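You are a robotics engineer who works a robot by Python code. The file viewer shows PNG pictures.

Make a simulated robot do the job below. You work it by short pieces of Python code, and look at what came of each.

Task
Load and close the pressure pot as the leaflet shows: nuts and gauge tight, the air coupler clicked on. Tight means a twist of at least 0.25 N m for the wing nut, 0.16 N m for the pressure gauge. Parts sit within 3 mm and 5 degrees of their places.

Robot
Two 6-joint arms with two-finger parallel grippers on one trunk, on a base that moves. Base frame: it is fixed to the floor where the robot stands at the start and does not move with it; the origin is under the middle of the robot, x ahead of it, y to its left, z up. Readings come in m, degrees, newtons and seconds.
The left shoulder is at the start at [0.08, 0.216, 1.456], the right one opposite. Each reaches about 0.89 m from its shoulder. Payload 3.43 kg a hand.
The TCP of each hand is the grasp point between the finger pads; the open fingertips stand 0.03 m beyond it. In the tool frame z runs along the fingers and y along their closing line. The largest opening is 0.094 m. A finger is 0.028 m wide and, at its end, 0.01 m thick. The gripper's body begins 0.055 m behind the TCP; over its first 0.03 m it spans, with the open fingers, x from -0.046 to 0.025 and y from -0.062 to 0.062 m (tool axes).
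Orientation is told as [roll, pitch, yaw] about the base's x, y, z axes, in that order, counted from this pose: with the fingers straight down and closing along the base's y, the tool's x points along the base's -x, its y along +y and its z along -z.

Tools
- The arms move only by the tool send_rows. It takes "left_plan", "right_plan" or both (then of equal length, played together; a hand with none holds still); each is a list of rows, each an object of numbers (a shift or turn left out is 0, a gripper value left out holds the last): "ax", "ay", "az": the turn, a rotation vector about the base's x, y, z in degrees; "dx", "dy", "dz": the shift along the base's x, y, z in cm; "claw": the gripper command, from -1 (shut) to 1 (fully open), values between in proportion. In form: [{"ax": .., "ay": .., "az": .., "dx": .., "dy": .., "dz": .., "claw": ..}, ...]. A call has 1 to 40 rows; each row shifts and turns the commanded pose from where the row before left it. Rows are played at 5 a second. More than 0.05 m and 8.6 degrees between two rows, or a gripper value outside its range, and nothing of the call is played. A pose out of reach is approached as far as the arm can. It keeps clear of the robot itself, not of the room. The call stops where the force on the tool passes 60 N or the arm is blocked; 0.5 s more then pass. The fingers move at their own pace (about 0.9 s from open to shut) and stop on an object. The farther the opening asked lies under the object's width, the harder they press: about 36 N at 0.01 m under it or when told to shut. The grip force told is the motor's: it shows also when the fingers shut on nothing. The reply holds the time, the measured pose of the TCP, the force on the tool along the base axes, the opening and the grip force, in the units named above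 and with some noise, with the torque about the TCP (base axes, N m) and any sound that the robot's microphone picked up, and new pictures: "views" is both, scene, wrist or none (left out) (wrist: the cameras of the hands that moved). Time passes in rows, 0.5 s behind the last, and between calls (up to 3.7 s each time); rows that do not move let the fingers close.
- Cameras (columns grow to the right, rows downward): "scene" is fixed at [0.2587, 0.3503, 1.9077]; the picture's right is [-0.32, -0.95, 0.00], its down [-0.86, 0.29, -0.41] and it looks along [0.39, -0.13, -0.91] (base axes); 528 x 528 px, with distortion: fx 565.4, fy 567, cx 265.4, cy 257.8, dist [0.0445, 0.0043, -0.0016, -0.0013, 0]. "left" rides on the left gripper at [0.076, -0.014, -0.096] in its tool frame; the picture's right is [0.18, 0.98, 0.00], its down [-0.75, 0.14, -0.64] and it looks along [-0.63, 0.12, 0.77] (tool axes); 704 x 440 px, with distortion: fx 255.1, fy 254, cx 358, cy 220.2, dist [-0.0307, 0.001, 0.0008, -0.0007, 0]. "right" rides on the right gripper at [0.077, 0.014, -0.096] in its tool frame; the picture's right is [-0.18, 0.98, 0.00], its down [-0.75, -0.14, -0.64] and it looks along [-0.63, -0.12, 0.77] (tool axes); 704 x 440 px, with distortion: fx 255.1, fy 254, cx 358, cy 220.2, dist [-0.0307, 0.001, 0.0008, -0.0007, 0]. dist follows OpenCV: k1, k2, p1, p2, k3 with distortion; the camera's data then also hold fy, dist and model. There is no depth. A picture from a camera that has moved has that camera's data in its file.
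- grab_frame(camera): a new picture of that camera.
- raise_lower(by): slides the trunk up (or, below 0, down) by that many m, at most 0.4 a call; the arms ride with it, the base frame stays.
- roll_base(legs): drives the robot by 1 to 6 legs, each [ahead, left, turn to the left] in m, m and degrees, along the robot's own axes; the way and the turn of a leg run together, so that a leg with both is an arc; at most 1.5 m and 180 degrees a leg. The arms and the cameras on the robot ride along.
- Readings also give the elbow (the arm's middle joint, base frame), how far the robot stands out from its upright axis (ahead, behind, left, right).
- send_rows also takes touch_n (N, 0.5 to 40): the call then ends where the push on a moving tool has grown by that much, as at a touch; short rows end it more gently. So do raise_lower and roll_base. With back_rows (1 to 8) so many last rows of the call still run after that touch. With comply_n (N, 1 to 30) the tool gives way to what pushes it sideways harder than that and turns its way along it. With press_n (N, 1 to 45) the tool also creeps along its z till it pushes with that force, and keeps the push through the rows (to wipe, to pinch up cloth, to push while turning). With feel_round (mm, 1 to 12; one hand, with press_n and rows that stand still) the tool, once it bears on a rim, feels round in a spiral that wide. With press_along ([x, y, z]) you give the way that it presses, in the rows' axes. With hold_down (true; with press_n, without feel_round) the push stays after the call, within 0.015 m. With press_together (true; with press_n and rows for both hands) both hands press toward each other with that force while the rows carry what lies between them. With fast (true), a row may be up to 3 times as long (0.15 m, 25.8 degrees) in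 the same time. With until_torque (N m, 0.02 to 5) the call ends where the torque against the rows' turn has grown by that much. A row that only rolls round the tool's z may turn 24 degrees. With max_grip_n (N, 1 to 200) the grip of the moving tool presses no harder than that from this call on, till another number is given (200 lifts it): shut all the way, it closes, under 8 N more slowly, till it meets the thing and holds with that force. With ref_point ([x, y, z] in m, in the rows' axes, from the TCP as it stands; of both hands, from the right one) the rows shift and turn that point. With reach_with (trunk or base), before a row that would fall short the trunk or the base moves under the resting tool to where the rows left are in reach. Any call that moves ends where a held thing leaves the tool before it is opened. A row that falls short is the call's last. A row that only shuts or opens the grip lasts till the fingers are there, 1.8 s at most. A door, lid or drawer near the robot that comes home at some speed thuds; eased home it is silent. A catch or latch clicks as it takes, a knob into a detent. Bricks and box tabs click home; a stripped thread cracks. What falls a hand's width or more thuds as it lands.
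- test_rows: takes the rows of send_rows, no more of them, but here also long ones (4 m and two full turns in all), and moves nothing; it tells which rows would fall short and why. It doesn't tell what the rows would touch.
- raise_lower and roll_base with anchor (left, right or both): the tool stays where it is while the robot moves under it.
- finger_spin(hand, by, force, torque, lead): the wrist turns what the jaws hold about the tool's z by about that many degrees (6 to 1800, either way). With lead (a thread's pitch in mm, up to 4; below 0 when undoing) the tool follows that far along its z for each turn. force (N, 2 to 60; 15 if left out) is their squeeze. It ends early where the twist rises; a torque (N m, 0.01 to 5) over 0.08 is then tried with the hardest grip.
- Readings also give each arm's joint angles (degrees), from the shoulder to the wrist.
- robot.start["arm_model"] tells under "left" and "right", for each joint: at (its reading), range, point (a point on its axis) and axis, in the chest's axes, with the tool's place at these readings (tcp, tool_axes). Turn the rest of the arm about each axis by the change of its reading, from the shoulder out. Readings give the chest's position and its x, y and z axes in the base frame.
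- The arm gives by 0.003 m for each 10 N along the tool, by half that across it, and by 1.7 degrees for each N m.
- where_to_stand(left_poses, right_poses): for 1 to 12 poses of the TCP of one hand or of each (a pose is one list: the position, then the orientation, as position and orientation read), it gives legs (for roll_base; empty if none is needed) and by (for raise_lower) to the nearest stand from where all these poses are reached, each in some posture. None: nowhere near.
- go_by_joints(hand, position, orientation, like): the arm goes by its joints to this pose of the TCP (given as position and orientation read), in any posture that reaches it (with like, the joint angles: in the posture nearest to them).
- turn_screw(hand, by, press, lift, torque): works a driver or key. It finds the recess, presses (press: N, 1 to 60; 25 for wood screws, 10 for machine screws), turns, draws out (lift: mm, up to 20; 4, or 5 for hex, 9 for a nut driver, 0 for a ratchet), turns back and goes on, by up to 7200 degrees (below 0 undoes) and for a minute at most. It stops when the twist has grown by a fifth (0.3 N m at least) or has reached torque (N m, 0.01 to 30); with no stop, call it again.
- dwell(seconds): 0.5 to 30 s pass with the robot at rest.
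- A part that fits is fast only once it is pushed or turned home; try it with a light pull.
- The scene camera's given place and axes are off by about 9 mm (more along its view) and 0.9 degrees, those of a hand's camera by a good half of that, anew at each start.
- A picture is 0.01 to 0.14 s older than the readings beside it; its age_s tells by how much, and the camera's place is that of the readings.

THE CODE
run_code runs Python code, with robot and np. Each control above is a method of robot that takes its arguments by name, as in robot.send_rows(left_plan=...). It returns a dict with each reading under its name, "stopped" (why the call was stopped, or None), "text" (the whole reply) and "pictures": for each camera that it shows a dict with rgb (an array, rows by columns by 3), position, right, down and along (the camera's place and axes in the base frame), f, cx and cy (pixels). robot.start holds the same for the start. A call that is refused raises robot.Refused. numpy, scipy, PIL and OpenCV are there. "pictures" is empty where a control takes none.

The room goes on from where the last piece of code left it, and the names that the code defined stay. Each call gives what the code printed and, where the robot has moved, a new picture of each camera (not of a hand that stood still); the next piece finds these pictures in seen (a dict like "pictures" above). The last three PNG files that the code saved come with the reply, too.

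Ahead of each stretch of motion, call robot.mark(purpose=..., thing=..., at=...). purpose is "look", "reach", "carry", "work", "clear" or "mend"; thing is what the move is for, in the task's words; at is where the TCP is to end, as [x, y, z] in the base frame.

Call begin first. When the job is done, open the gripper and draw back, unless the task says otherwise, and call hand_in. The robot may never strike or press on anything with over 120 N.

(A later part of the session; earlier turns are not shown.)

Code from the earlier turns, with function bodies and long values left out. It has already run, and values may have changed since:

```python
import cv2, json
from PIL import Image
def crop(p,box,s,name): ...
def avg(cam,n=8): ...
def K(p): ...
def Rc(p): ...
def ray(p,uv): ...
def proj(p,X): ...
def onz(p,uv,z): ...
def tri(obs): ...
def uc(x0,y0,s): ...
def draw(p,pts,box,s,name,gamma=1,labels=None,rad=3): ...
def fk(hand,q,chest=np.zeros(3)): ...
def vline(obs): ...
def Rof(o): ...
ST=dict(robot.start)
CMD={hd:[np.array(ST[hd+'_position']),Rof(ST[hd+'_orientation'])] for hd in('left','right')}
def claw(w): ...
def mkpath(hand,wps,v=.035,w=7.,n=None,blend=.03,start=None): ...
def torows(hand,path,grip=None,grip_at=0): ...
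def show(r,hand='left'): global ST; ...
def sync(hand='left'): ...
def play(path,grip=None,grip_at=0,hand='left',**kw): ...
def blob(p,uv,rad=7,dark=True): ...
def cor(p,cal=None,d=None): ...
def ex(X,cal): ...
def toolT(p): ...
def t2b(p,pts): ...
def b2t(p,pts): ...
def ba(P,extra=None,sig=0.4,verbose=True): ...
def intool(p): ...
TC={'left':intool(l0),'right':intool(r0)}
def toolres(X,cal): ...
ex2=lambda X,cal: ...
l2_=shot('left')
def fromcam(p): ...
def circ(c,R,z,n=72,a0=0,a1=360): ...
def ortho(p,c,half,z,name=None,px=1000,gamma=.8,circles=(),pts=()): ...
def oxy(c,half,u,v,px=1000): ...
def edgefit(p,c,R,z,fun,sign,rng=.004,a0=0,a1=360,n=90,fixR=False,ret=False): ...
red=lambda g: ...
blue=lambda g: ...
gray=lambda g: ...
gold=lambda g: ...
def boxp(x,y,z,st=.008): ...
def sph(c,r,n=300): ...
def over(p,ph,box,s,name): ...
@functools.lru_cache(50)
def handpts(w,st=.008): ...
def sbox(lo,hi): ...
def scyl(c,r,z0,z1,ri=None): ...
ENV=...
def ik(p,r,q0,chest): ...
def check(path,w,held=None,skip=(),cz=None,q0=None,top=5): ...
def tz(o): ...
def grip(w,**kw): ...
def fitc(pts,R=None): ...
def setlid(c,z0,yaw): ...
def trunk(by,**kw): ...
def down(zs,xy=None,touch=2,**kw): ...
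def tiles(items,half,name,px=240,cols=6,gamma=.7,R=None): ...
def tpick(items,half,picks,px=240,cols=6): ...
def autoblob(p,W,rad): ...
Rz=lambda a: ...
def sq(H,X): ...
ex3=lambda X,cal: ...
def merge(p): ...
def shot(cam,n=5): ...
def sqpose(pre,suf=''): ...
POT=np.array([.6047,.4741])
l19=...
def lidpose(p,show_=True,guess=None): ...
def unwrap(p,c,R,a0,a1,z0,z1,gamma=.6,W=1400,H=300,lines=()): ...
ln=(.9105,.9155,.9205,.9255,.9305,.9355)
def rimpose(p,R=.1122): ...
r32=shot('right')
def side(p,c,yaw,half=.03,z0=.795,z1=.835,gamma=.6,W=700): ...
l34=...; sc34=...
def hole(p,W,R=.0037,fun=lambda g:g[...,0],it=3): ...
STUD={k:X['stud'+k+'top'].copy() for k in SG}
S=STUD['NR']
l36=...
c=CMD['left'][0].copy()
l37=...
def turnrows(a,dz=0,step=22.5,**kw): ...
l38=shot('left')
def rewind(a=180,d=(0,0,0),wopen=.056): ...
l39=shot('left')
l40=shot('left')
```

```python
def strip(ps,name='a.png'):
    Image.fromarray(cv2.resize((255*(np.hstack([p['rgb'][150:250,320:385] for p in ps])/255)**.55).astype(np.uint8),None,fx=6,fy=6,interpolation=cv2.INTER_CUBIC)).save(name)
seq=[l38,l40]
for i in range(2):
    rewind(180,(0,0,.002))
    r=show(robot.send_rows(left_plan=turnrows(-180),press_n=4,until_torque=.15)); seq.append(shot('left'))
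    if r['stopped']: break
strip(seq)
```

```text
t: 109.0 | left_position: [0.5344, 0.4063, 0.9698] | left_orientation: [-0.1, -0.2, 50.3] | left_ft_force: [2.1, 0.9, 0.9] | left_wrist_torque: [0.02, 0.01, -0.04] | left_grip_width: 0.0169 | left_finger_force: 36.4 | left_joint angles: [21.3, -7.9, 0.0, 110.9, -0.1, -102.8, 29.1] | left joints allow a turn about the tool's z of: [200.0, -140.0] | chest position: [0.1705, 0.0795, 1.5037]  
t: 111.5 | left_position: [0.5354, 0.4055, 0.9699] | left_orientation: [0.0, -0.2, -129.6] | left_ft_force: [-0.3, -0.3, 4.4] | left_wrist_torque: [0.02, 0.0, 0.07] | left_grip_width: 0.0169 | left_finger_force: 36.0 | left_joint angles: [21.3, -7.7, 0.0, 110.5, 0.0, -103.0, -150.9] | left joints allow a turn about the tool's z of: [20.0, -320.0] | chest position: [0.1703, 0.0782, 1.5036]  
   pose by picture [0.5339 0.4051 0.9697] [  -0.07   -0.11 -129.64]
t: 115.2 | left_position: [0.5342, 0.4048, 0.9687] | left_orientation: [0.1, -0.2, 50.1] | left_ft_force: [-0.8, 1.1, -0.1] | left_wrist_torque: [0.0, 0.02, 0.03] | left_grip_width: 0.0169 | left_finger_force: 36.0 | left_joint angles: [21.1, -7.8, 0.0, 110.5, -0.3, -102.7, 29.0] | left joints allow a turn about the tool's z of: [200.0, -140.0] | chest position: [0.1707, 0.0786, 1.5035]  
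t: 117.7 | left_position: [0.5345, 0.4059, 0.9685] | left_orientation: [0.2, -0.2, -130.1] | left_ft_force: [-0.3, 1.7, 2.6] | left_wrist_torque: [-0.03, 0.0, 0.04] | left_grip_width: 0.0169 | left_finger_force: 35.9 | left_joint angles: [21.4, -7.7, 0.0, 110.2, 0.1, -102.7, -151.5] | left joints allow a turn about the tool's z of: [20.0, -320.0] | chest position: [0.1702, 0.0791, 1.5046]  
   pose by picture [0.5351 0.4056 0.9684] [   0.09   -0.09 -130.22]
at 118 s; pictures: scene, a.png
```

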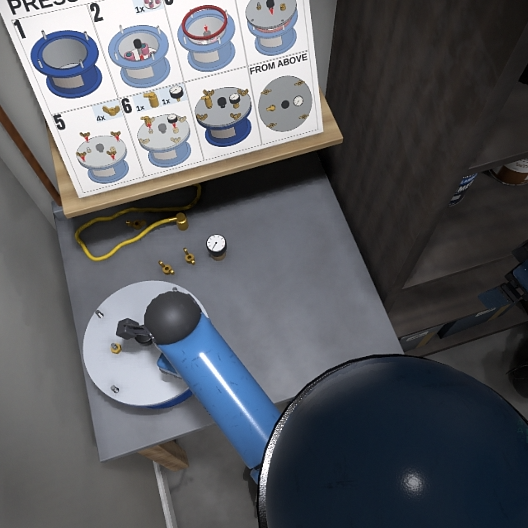

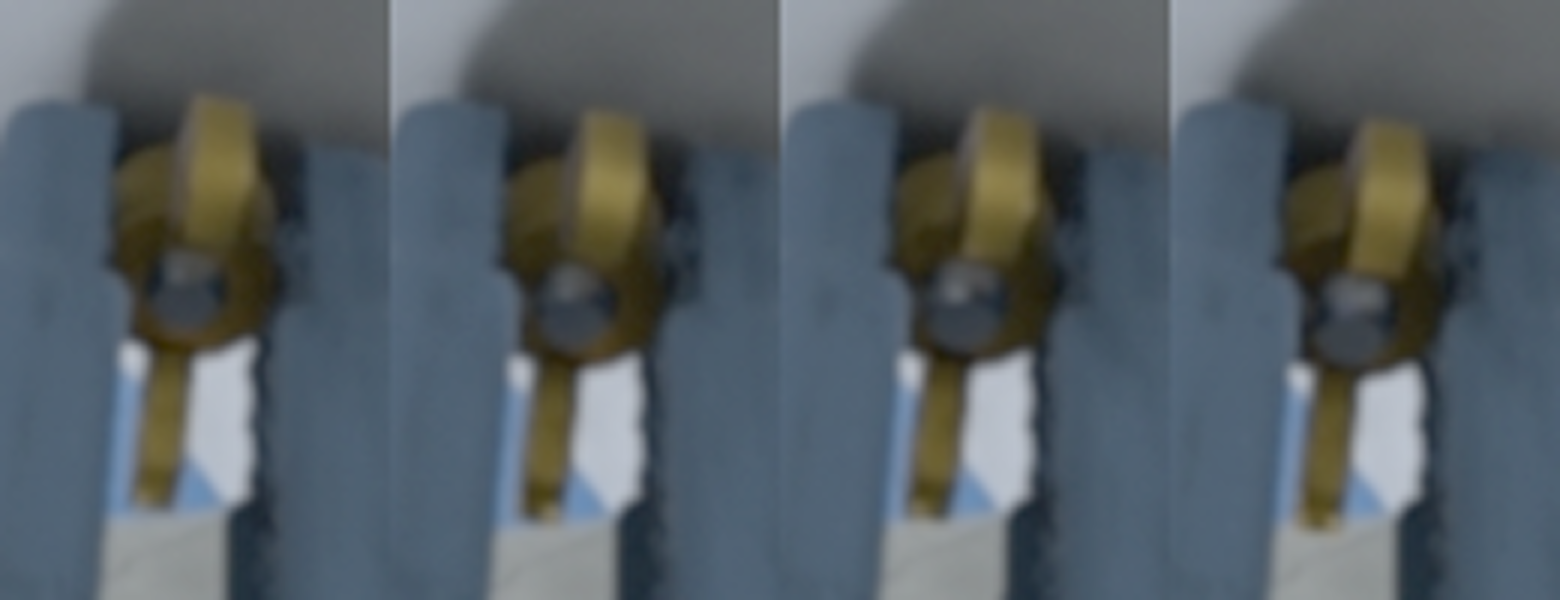

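```python
seq=seq[-1:]
for i in range(3):
    rewind(180,(0,0,.0005*ST['left_ft_force'][2]+.0012))
    r=show(robot.send_rows(left_plan=turnrows(-180),press_n=3,until_torque=.12)); seq.append(shot('left'))
    if r['stopped']: break
strip(seq); r41=shot('right')
Image.fromarray(np.vstack([unwrap(p,POT,.1125,240,360,.905,.94,lines=ln) for p in(r32,r41)])).save('b.png')
```

```text
t: 121.5 | left_position: [0.5352, 0.4059, 0.9681] | left_orientation: [0.1, -0.1, 50.5] | left_ft_force: [0.3, 0.8, 0.1] | left_wrist_torque: [0.01, 0.02, 0.03] | left_grip_width: 0.0169 | left_finger_force: 36.1 | left_joint angles: [21.2, -7.9, 0.0, 110.6, -0.1, -102.6, 29.3] | left joints allow a turn about the tool's z of: [200.0, -140.0] | chest position: [0.1704, 0.0789, 1.5045]  
t: 124.0 | left_position: [0.5357, 0.4062, 0.9686] | left_orientation: [0.1, -0.1, -130.0] | left_ft_force: [-0.7, 2.3, 3.4] | left_wrist_torque: [-0.03, 0.04, 0.07] | left_grip_width: 0.0169 | left_finger_force: 35.7 | left_joint angles: [21.5, -7.7, 0.0, 110.2, 0.1, -102.7, -151.4] | left joints allow a turn about the tool's z of: [20.0, -320.0] | chest position: [0.1702, 0.0789, 1.5046]  
   pose by picture [0.5352 0.4056 0.9686] [   0.08   -0.07 -130.11]
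t: 127.7 | left_position: [0.5343, 0.406, 0.9704] | left_orientation: [0.0, -0.1, 50.4] | left_ft_force: [-0.7, 0.2, 0.0] | left_wrist_torque: [-0.02, 0.04, 0.06] | left_grip_width: 0.0169 | left_finger_force: 36.4 | left_joint angles: [21.3, -7.9, 0.0, 110.9, 0.0, -102.9, 29.0] | left joints allow a turn about the tool's z of: [200.0, -140.0] | chest position: [0.1704, 0.0786, 1.5046]  
t: 130.2 | left_position: [0.5347, 0.4058, 0.9694] | left_orientation: [0.0, 0.0, -129.8] | left_ft_force: [0.7, 2.5, 2.7] | left_wrist_torque: [0.03, 0.07, 0.02] | left_grip_width: 0.0169 | left_finger_force: 36.3 | left_joint angles: [21.3, -7.7, 0.0, 110.6, 0.0, -103.0, -151.1] | left joints allow a turn about the tool's z of: [20.0, -320.0] | chest position: [0.1702, 0.0789, 1.5046]  
   pose by picture [0.5348 0.4066 0.9697] [  -0.03    0.06 -129.67]
t: 134.0 | left_position: [0.5346, 0.4048, 0.9718] | left_orientation: [-0.2, -0.3, 50.1] | left_ft_force: [0.5, -0.2, 0.7] | left_wrist_torque: [0.0, -0.03, -0.03] | left_grip_width: 0.0169 | left_finger_force: 36.1 | left_joint angles: [21.4, -8.0, 0.0, 111.2, 0.0, -102.9, 28.7] | left joints allow a turn about the tool's z of: [200.0, -140.0] | chest position: [0.1694, 0.0773, 1.5035]  
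t: 136.5 | left_position: [0.5347, 0.4053, 0.9711] | left_orientation: [-0.2, -0.1, -129.9] | left_ft_force: [1.1, -0.3, 3.4] | left_wrist_torque: [-0.03, -0.02, 0.03] | left_grip_width: 0.0169 | left_finger_force: 36.0 | left_joint angles: [21.5, -7.6, 0.0, 110.7, -0.1, -103.4, -151.4] | left joints allow a turn about the tool's z of: [20.0, -320.0] | chest position: [0.1698, 0.0769, 1.5035]  
   pose by picture [0.5348 0.4046 0.9712] [  -0.12   -0.13 -129.82]
   pose by picture [ 0.4794 -0.1365  1.0268] [  0.13 -11.96  20.07]
at 136 s; pictures: scene, left, a.png, b.png
```

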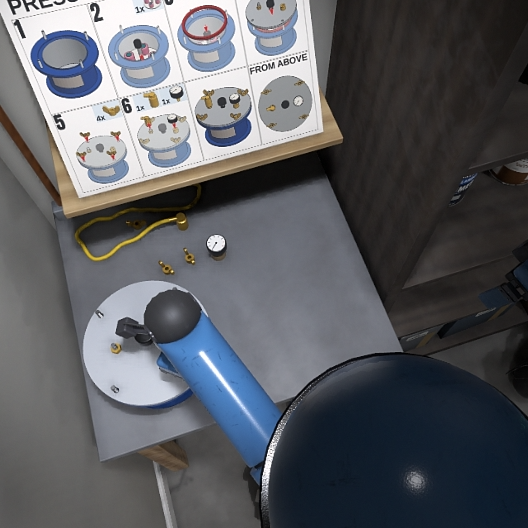

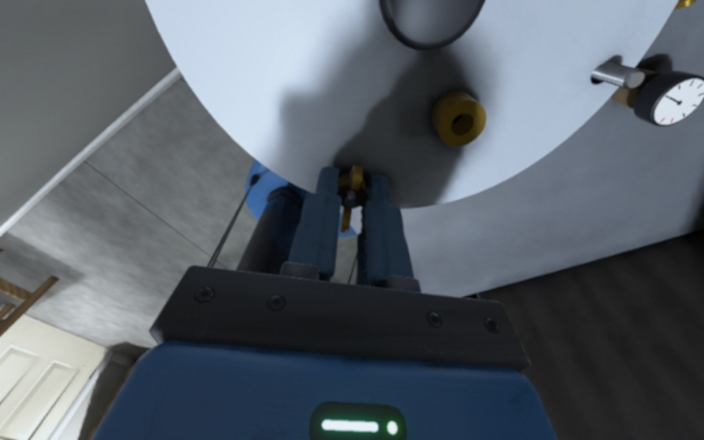

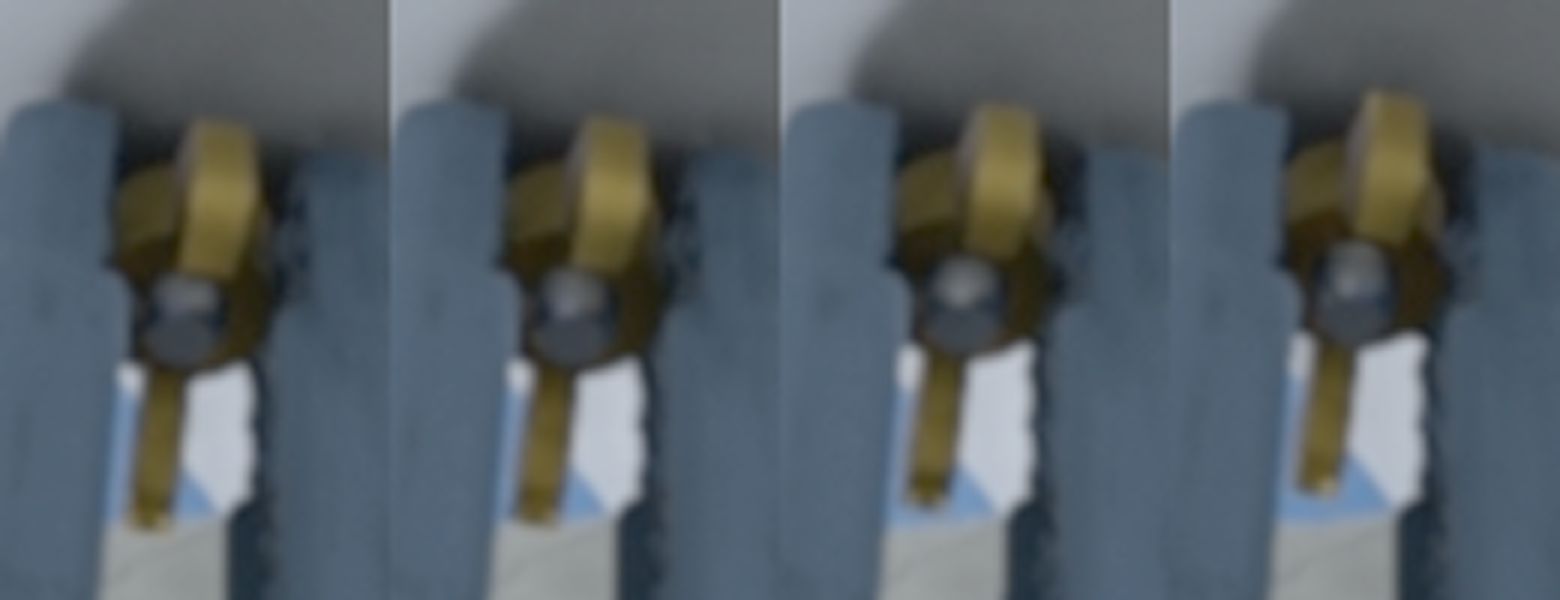

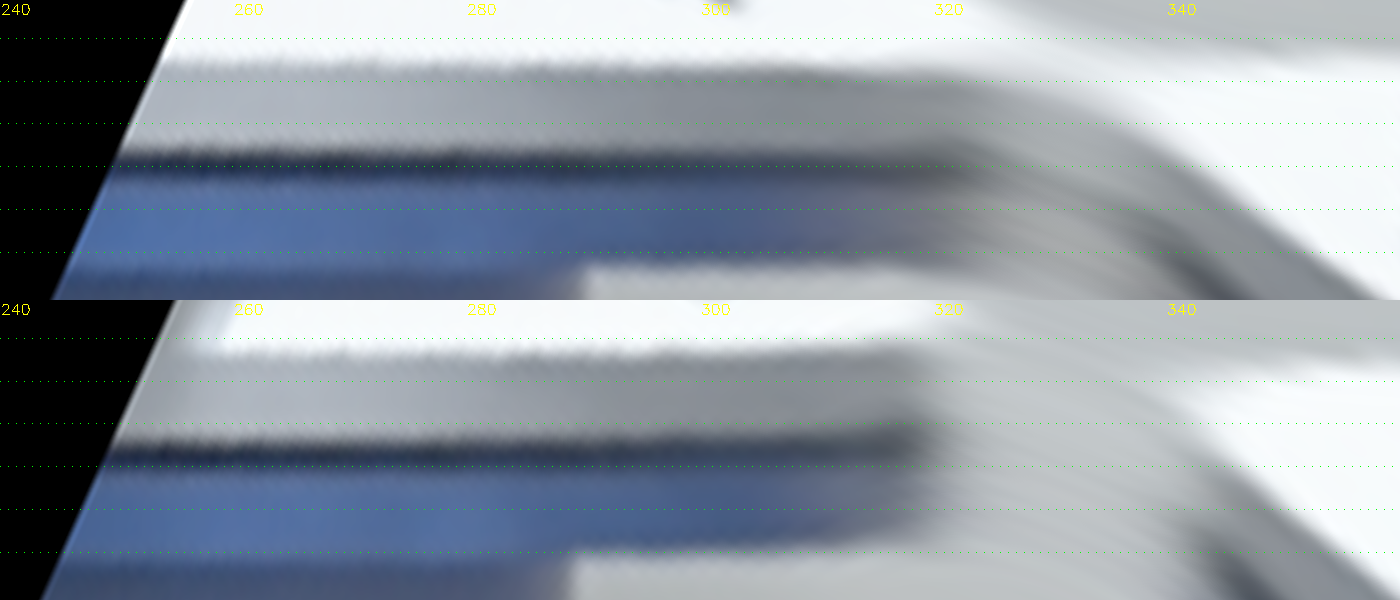

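```python
l41=seq[-1]; sc41=shot('scene',12)
tiles([(n,p,np.r_[STUD['FR'][:2],.935]) for n,p in(('l38',l38),('l40',l40),('s0',seq[0]),('s1',seq[1]),('s2',seq[2]),('l41',l41))],.025,'a.png',px=450,cols=3,R=.0048)
d=np.abs(sc41['rgb'].astype(int)-sc34['rgb']).clip(0,85)*3
Image.fromarray(cv2.resize(np.hstack([q[270:420,70:220] for q in(sc34['rgb'],sc41['rgb'],d.astype(np.uint8))]),None,fx=4,fy=4,interpolation=cv2.INTER_CUBIC)).save('b.png')
for p in(sc34,sc41): print(edgefit(p,POT,.1122,.935,gray,-1,a0=-20,a1=170,fixR=True))
```

```text
(array([0.6039, 0.4733, 0.1122]), 88, 0.18)
(array([0.6039, 0.4733, 0.1122]), 88, 0.18)
at 136 s; pictures: a.png, b.png
```

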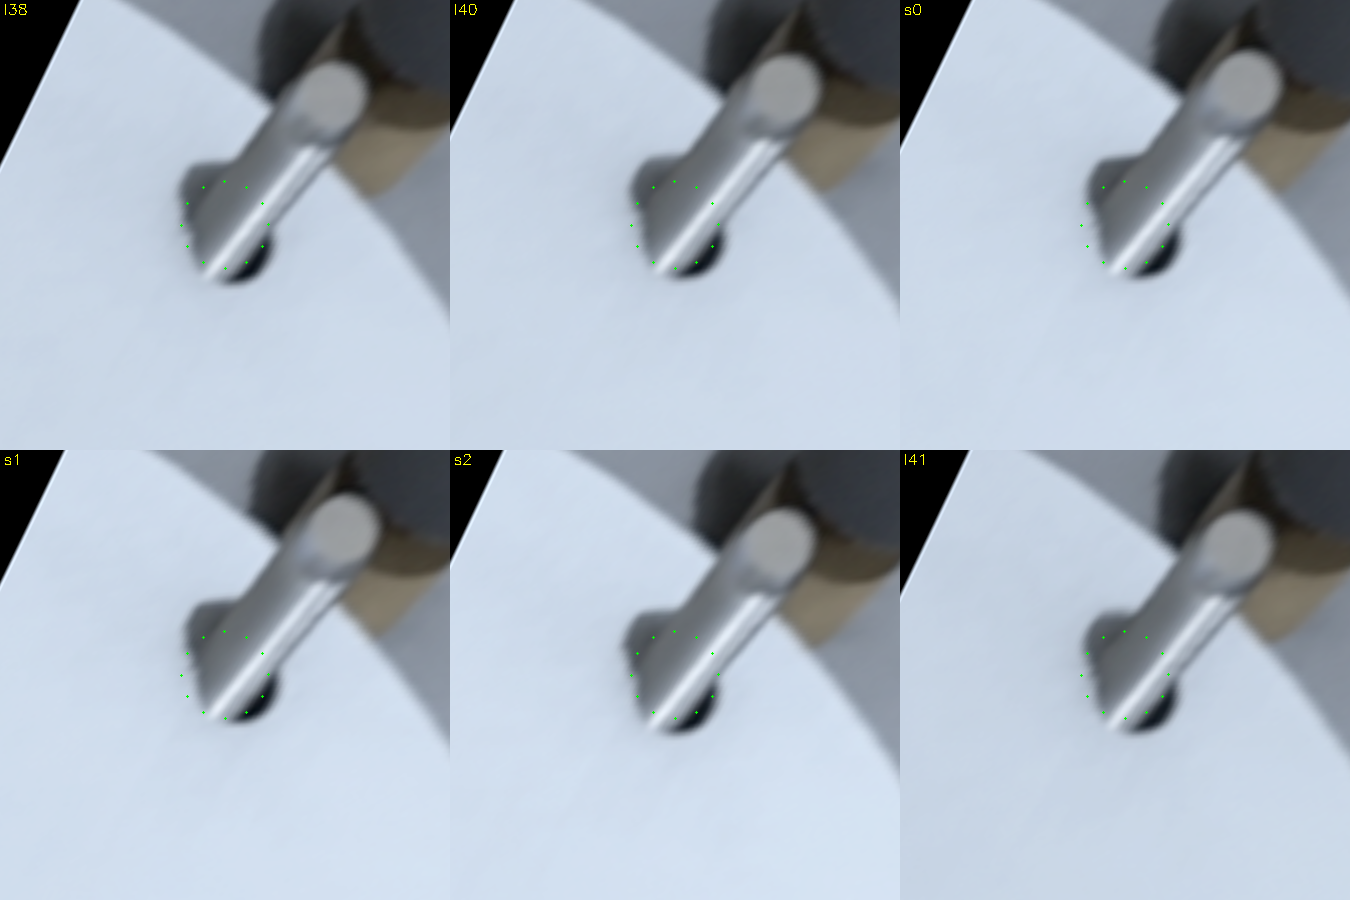

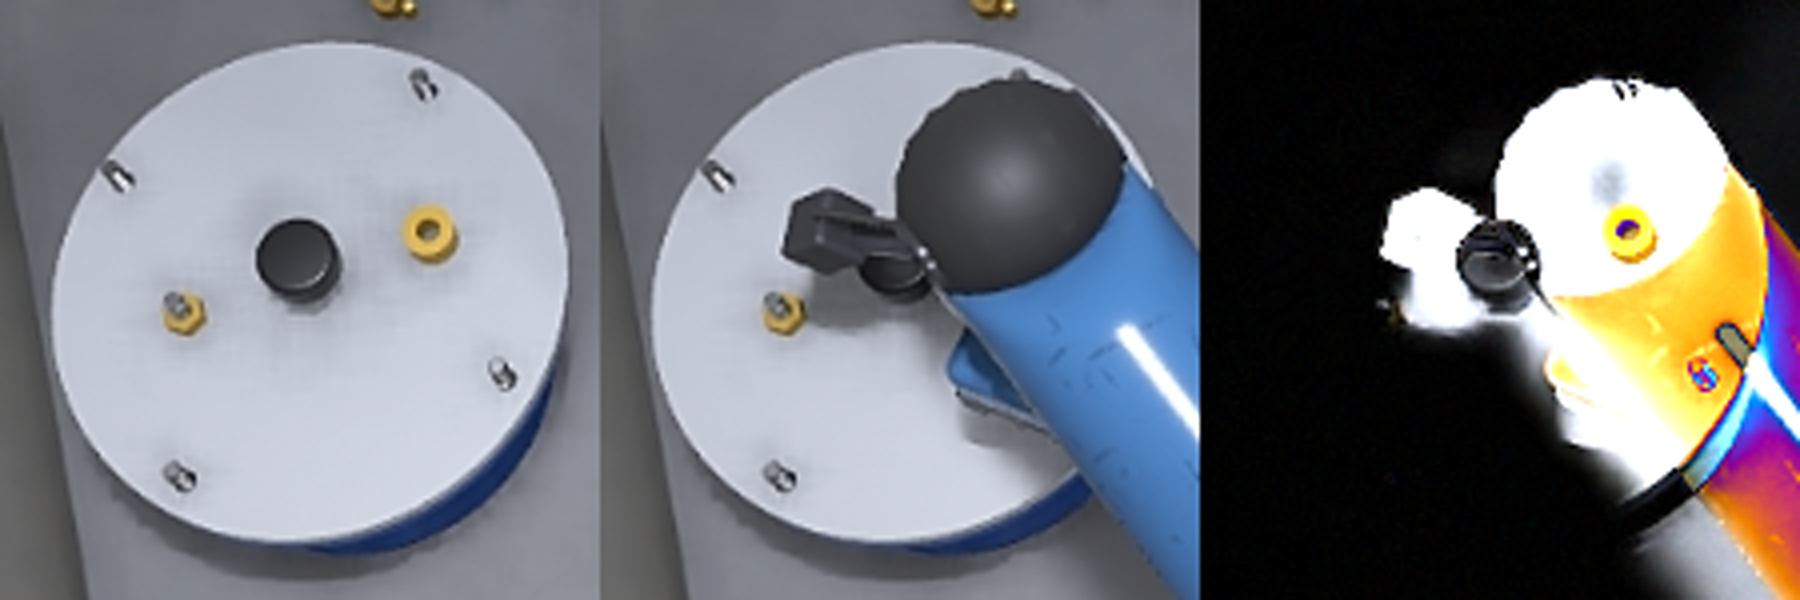

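```python
seq=seq[-1:]
for i in range(2):
    rewind(180,(0,0,.0005*ST['left_ft_force'][2]-.0005))
    r=show(robot.send_rows(left_plan=turnrows(-180,step=18),press_n=3,until_torque=.12)); seq.append(shot('left'))
    if r['stopped']: break
strip(seq); sc42=shot('scene',12)
def scdiff(a,b,name='b.png'):
    d=np.abs(a['rgb'].astype(int)-b['rgb']).clip(0,85)*3
    Image.fromarray(cv2.resize(np.hstack([q[270:420,70:220] for q in(a['rgb'],b['rgb'],d.astype(np.uint8))]),None,fx=3.5,fy=3.5,interpolation=cv2.INTER_CUBIC)).save(name)
scdiff(sc34,sc42)
```

```text
t: 140.0 | left_position: [0.5346, 0.4054, 0.9715] | left_orientation: [0.0, -0.2, 50.1] | left_ft_force: [-0.3, -0.5, 1.8] | left_wrist_torque: [-0.03, 0.0, 0.03] | left_grip_width: 0.0169 | left_finger_force: 35.7 | left_joint angles: [21.4, -7.7, 0.0, 111.0, -0.1, -103.1, 28.7] | left joints allow a turn about the tool's z of: [200.0, -140.0] | chest position: [0.1694, 0.0773, 1.5035]  
t: 142.5 | left_position: [0.5342, 0.4048, 0.9709] | left_orientation: [-0.1, -0.4, -129.6] | left_ft_force: [0.1, -3.1, 1.4] | left_wrist_torque: [-0.05, -0.01, 0.04] | left_grip_width: 0.0169 | left_finger_force: 35.6 | left_joint angles: [21.5, -7.5, 0.0, 110.6, 0.2, -103.5, -151.0] | left joints allow a turn about the tool's z of: [20.0, -320.0] | chest position: [0.1693, 0.0769, 1.5034]  
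   pose by picture [0.5344 0.405  0.9714] [  -0.04   -0.3  -129.65]
t: 146.3 | left_position: [0.5346, 0.4061, 0.9703] | left_orientation: [0.1, 0.0, 50.4] | left_ft_force: [0.4, 0.0, -0.7] | left_wrist_torque: [-0.01, -0.03, 0.0] | left_grip_width: 0.0169 | left_finger_force: 36.5 | left_joint angles: [21.3, -7.7, 0.0, 110.7, -0.1, -102.9, 29.0] | left joints allow a turn about the tool's z of: [200.0, -140.0] | chest position: [0.1696, 0.0774, 1.5035]  
t: 147.6 | left_position: [0.5352, 0.406, 0.9705] | left_orientation: [0.0, -0.2, 4.3] | left_ft_force: [-0.1, -2.4, -0.3] | left_wrist_torque: [-0.05, -0.04, -0.01] | left_grip_width: 0.0165 | left_finger_force: 35.8 | left_joint angles: [21.5, -7.9, 0.0, 110.8, 0.1, -102.7, -17.2] | left joints allow a turn about the tool's z of: [150.0, -190.0] | chest position: [0.1692, 0.0774, 1.5034] | stopped in row 4 (left hand): the torque grew by the amount asked; the commanded pose is now the measured one | STOPPED stopped in row 4 (left hand): the torque grew by the amount asked; the commanded pose is now the measured one
   pose by picture [0.534  0.405  0.9707] [-0.01 -0.16  4.33]
at 148 s; pictures: scene, left, a.png, b.png
```

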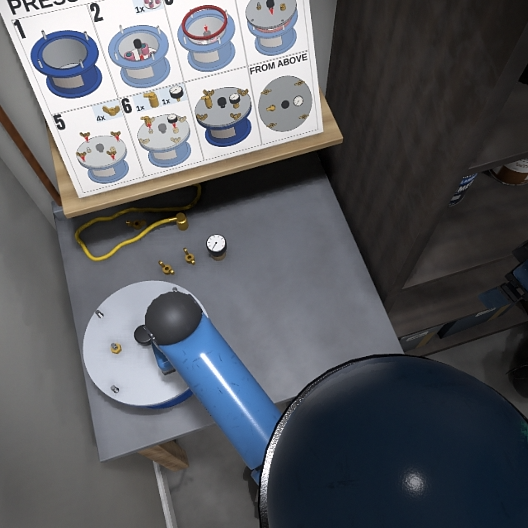

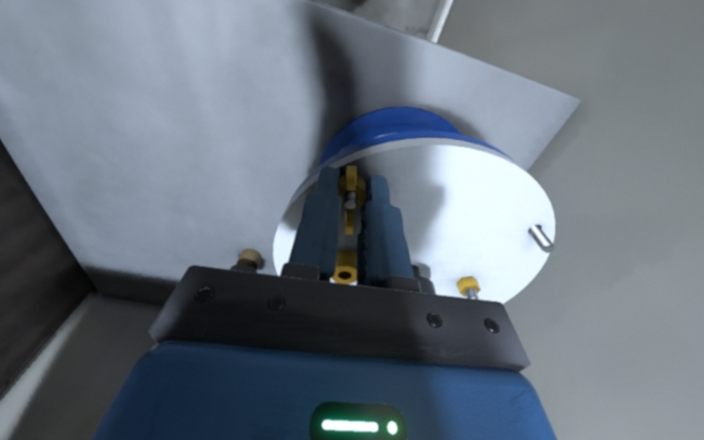

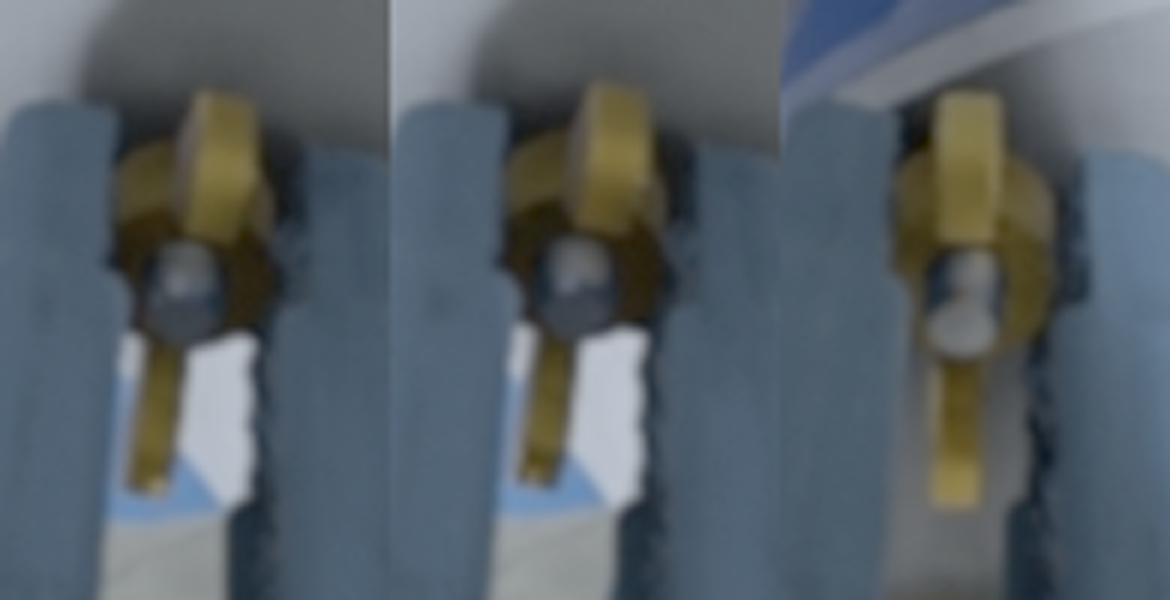

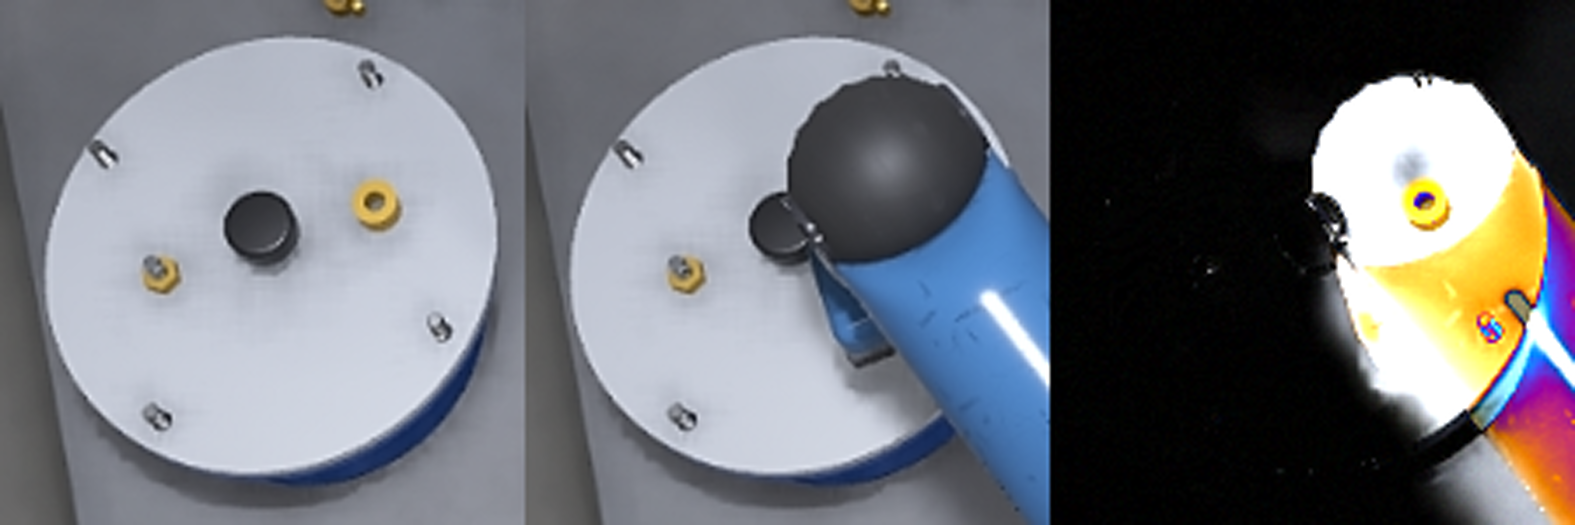

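```python
r=show(robot.send_rows(left_plan=turnrows(-24,step=1.5),until_torque=.33)); seq.append(shot('left')); strip(seq[-3:]); sc42=shot('scene',12); scdiff(sc34,sc42)
```

```text
t: 151.1 | left_position: [0.5355, 0.4061, 0.9704] | left_orientation: [0.0, -0.2, -19.4] | left_ft_force: [-0.3, 0.5, 0.6] | left_wrist_torque: [-0.02, 0.02, 0.19] | left_grip_width: 0.0157 | left_finger_force: 36.3 | left_joint angles: [21.5, -7.8, 0.0, 110.7, 0.1, -102.7, -40.8] | left joints allow a turn about the tool's z of: [130.0, -210.0] | chest position: [0.1694, 0.0774, 1.5035]  
   pose by picture [0.5344 0.4051 0.9701] [  0.07  -0.23 -19.33]
at 151 s; pictures: scene, left, a.png, b.png
```

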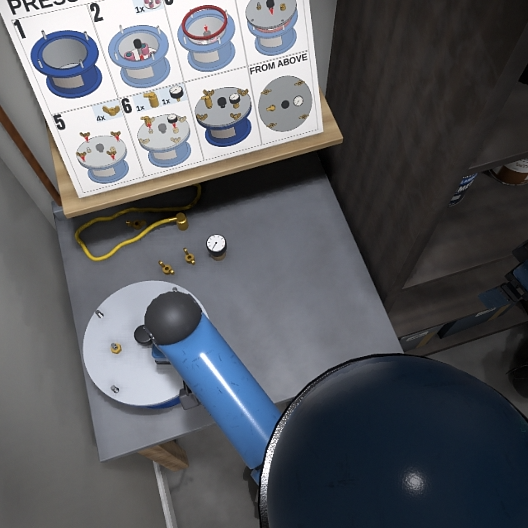

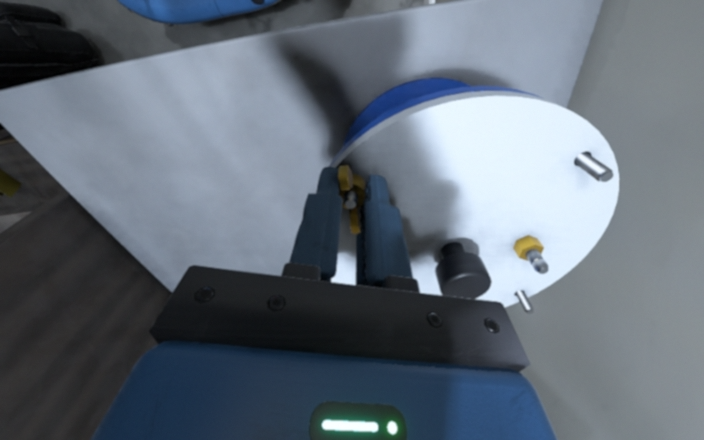

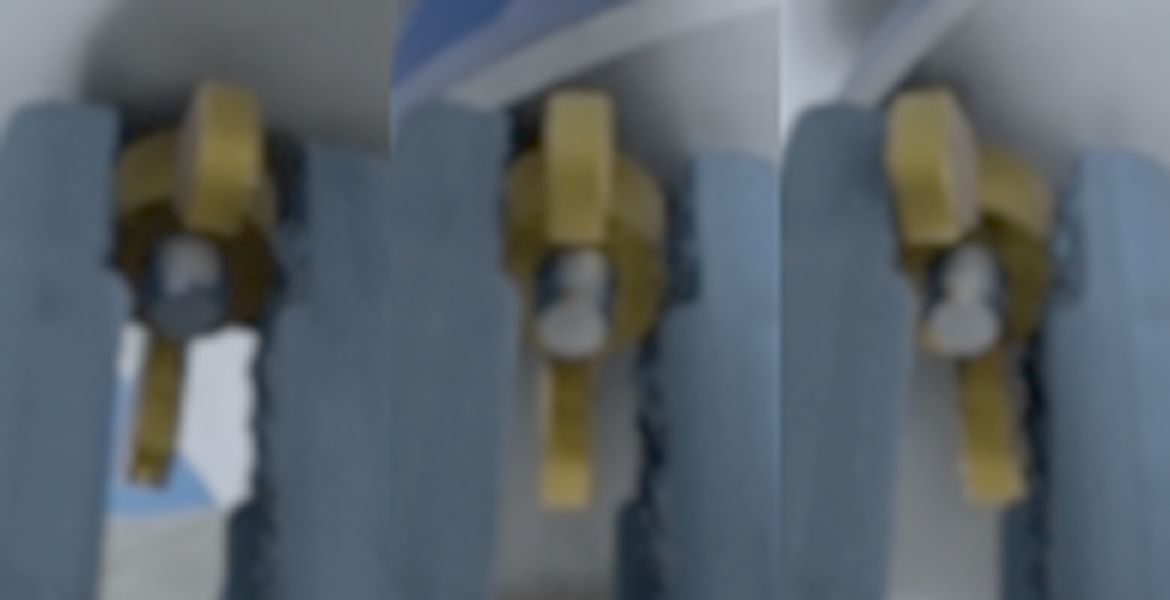

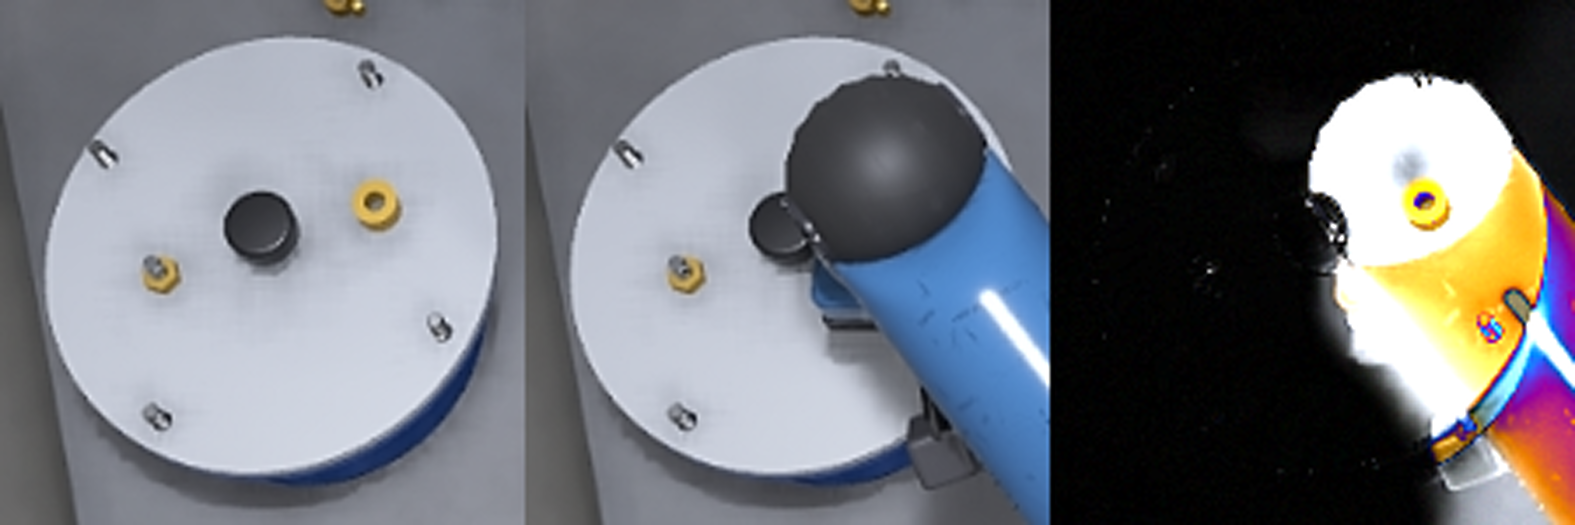

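```python
def tighten(goal,step=4,maxn=12):
    for i in range(maxn):
        r=robot.send_rows(left_plan=turnrows(-step,step=2)); ST.update({k:v for k,v in r.items() if k!='pictures'})
        print(r['left_orientation'],r['left_wrist_torque'],r['left_ft_force'],r['left_grip_width'],r['stopped'],[l for l in r['text'].split('\n') if 'sound' in l or 'heard' in l])
        if r['left_wrist_torque'][2]>=goal or r['stopped']: break
    return r
r=tighten(.34,step=3,maxn=8); seq.append(shot('left')); strip(seq[-3:]); sc42=shot('scene',12); scdiff(sc34,sc42)
```

```text
[0.0, -0.2, -22.6] [0.05, -0.04, 0.19] [-0.7, -0.4, 0.9] 0.0157 None []
[0.0, -0.1, -25.3] [0.08, 0.03, 0.18] [-0.5, -0.1, 0.3] 0.0157 None []
[0.0, -0.1, -28.0] [-0.04, 0.03, 0.29] [-0.3, -0.1, 0.3] 0.0157 None []
[0.0, -0.2, -31.1] [-0.07, -0.01, 0.26] [-1.3, -1.3, -0.3] 0.0157 None []
[0.1, -0.2, -34.1] [0.09, 0.01, 0.31] [-0.6, 0.3, 0.6] 0.0157 None []
[0.0, -0.3, -37.2] [0.05, -0.17, 0.38] [-0.2, -1.4, 1.0] 0.0157 None []
   pose by picture [0.5338 0.4044 0.9692] [  0.02  -0.14 -37.04]
at 156 s; pictures: scene, left, a.png, b.png
```

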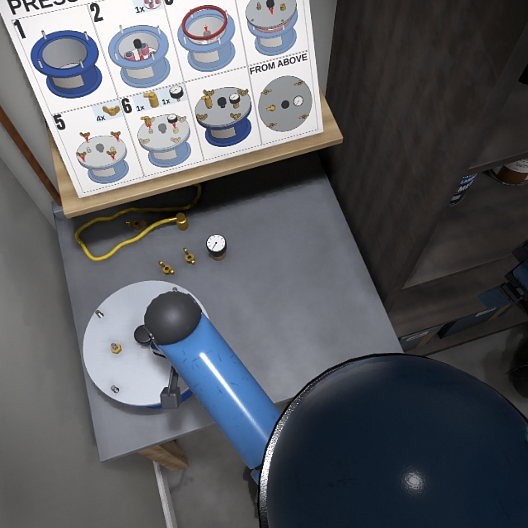

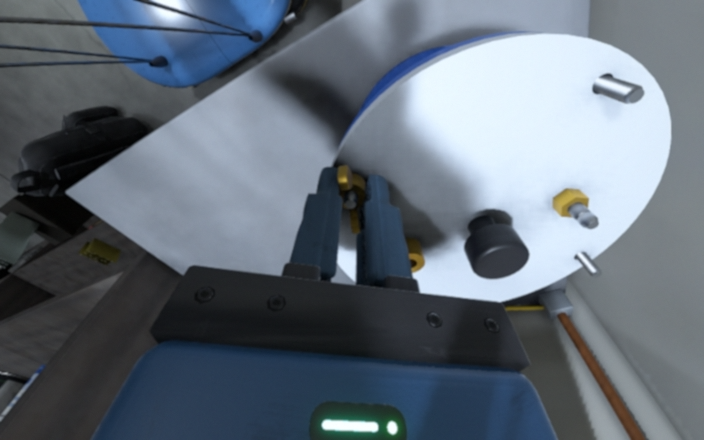

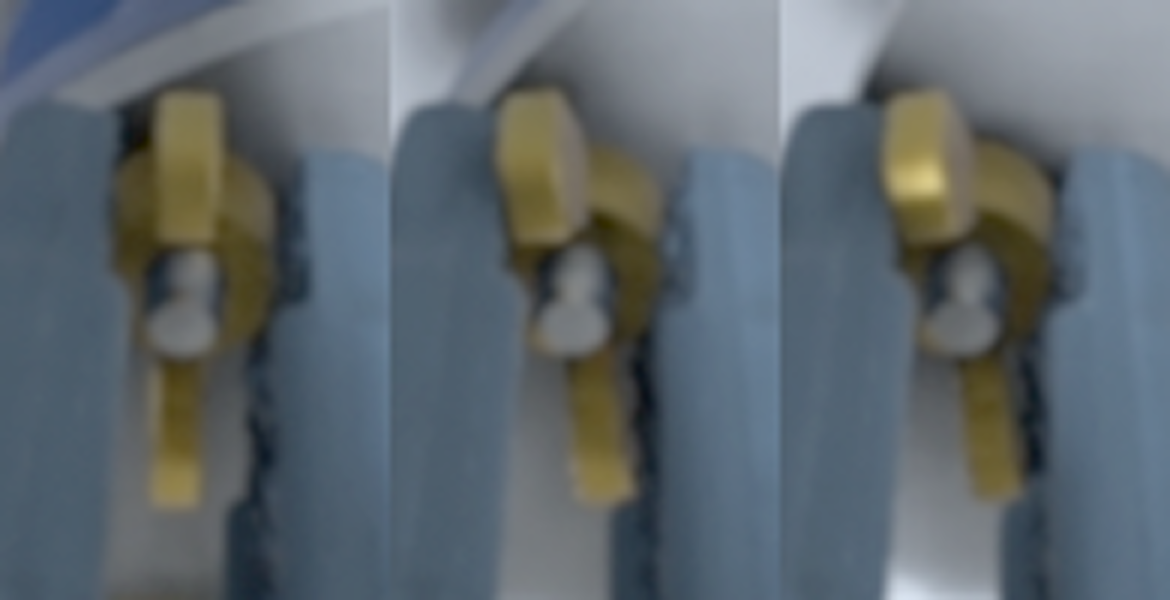

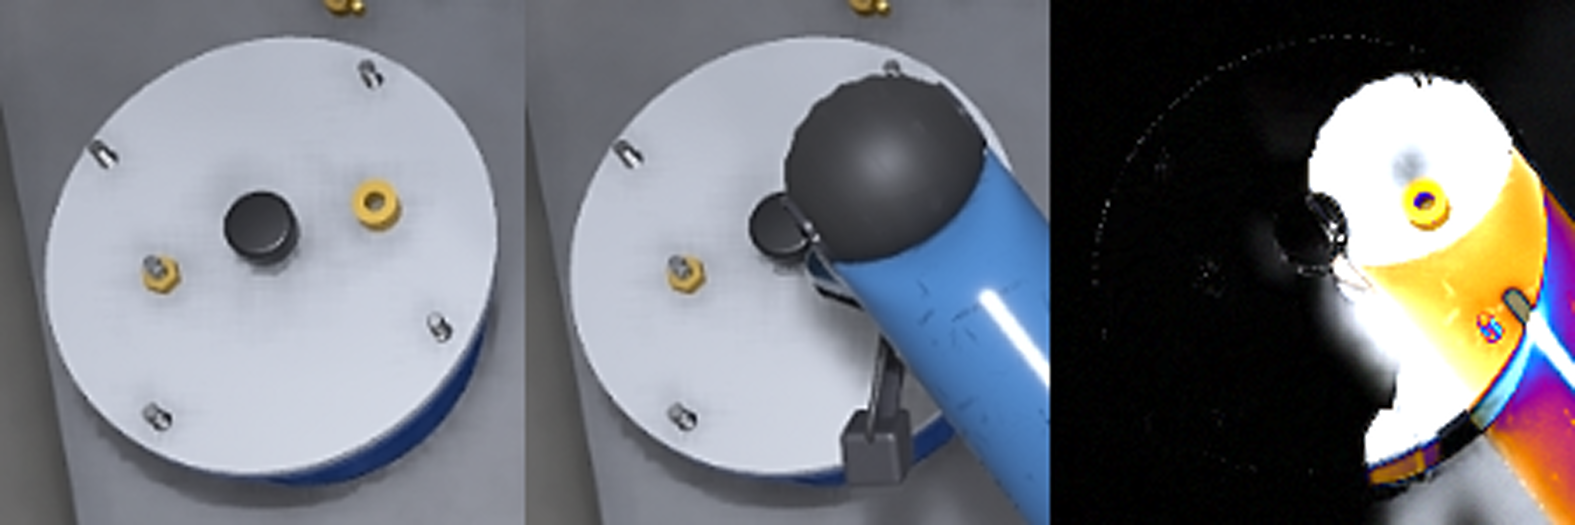

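```python
ENV['nutNR']=scyl(STUD['NR'],.024,.935,.96)
def toolplane(p,x,name=None,W=700):
    y,z=np.meshgrid(np.linspace(-.05,.05,W),np.linspace(-.06,.04,W))
    uv=proj(cor(TC['left']),np.c_[np.full(y.size,x),y.ravel(),z.ravel()]).astype(np.float32).reshape(W,W,2)
    im=cv2.remap((255*(p['rgb']/255.)**.55).astype(np.uint8),uv[...,0],uv[...,1],cv2.INTER_CUBIC)
    for i in range(0,W,70):
        for j in range(0,W,70): cv2.circle(im,(i,j),2,(0,255,0),-1)
    return im
Image.fromarray(np.hstack([toolplane(l36,.014),toolplane(l36,0)])).save('a.png')
# wall: baseboard edges seen from several places
for p,uvs in((l34,[(531,108),(610,0),(526,92),(597,0)]),(l19,[(482,196),(700,244),(482,200),(700,250)])):
    print([onz(cor(p),uv,z)[1].round(3) for uv in uvs for z in(0,.07)])
crop(l2_,(520,150,600,330),6,'b.png')
```

```text
[np.float64(0.713), np.float64(0.663), np.float64(0.716), np.float64(0.666), np.float64(0.656), np.float64(0.61), np.float64(0.679), np.float64(0.631)]
[np.float64(0.69), np.float64(0.652), np.float64(0.669), np.float64(0.633), np.float64(0.711), np.float64(0.672), np.float64(0.708), np.float64(0.669)]
at 156 s; pictures: a.png, b.png
```

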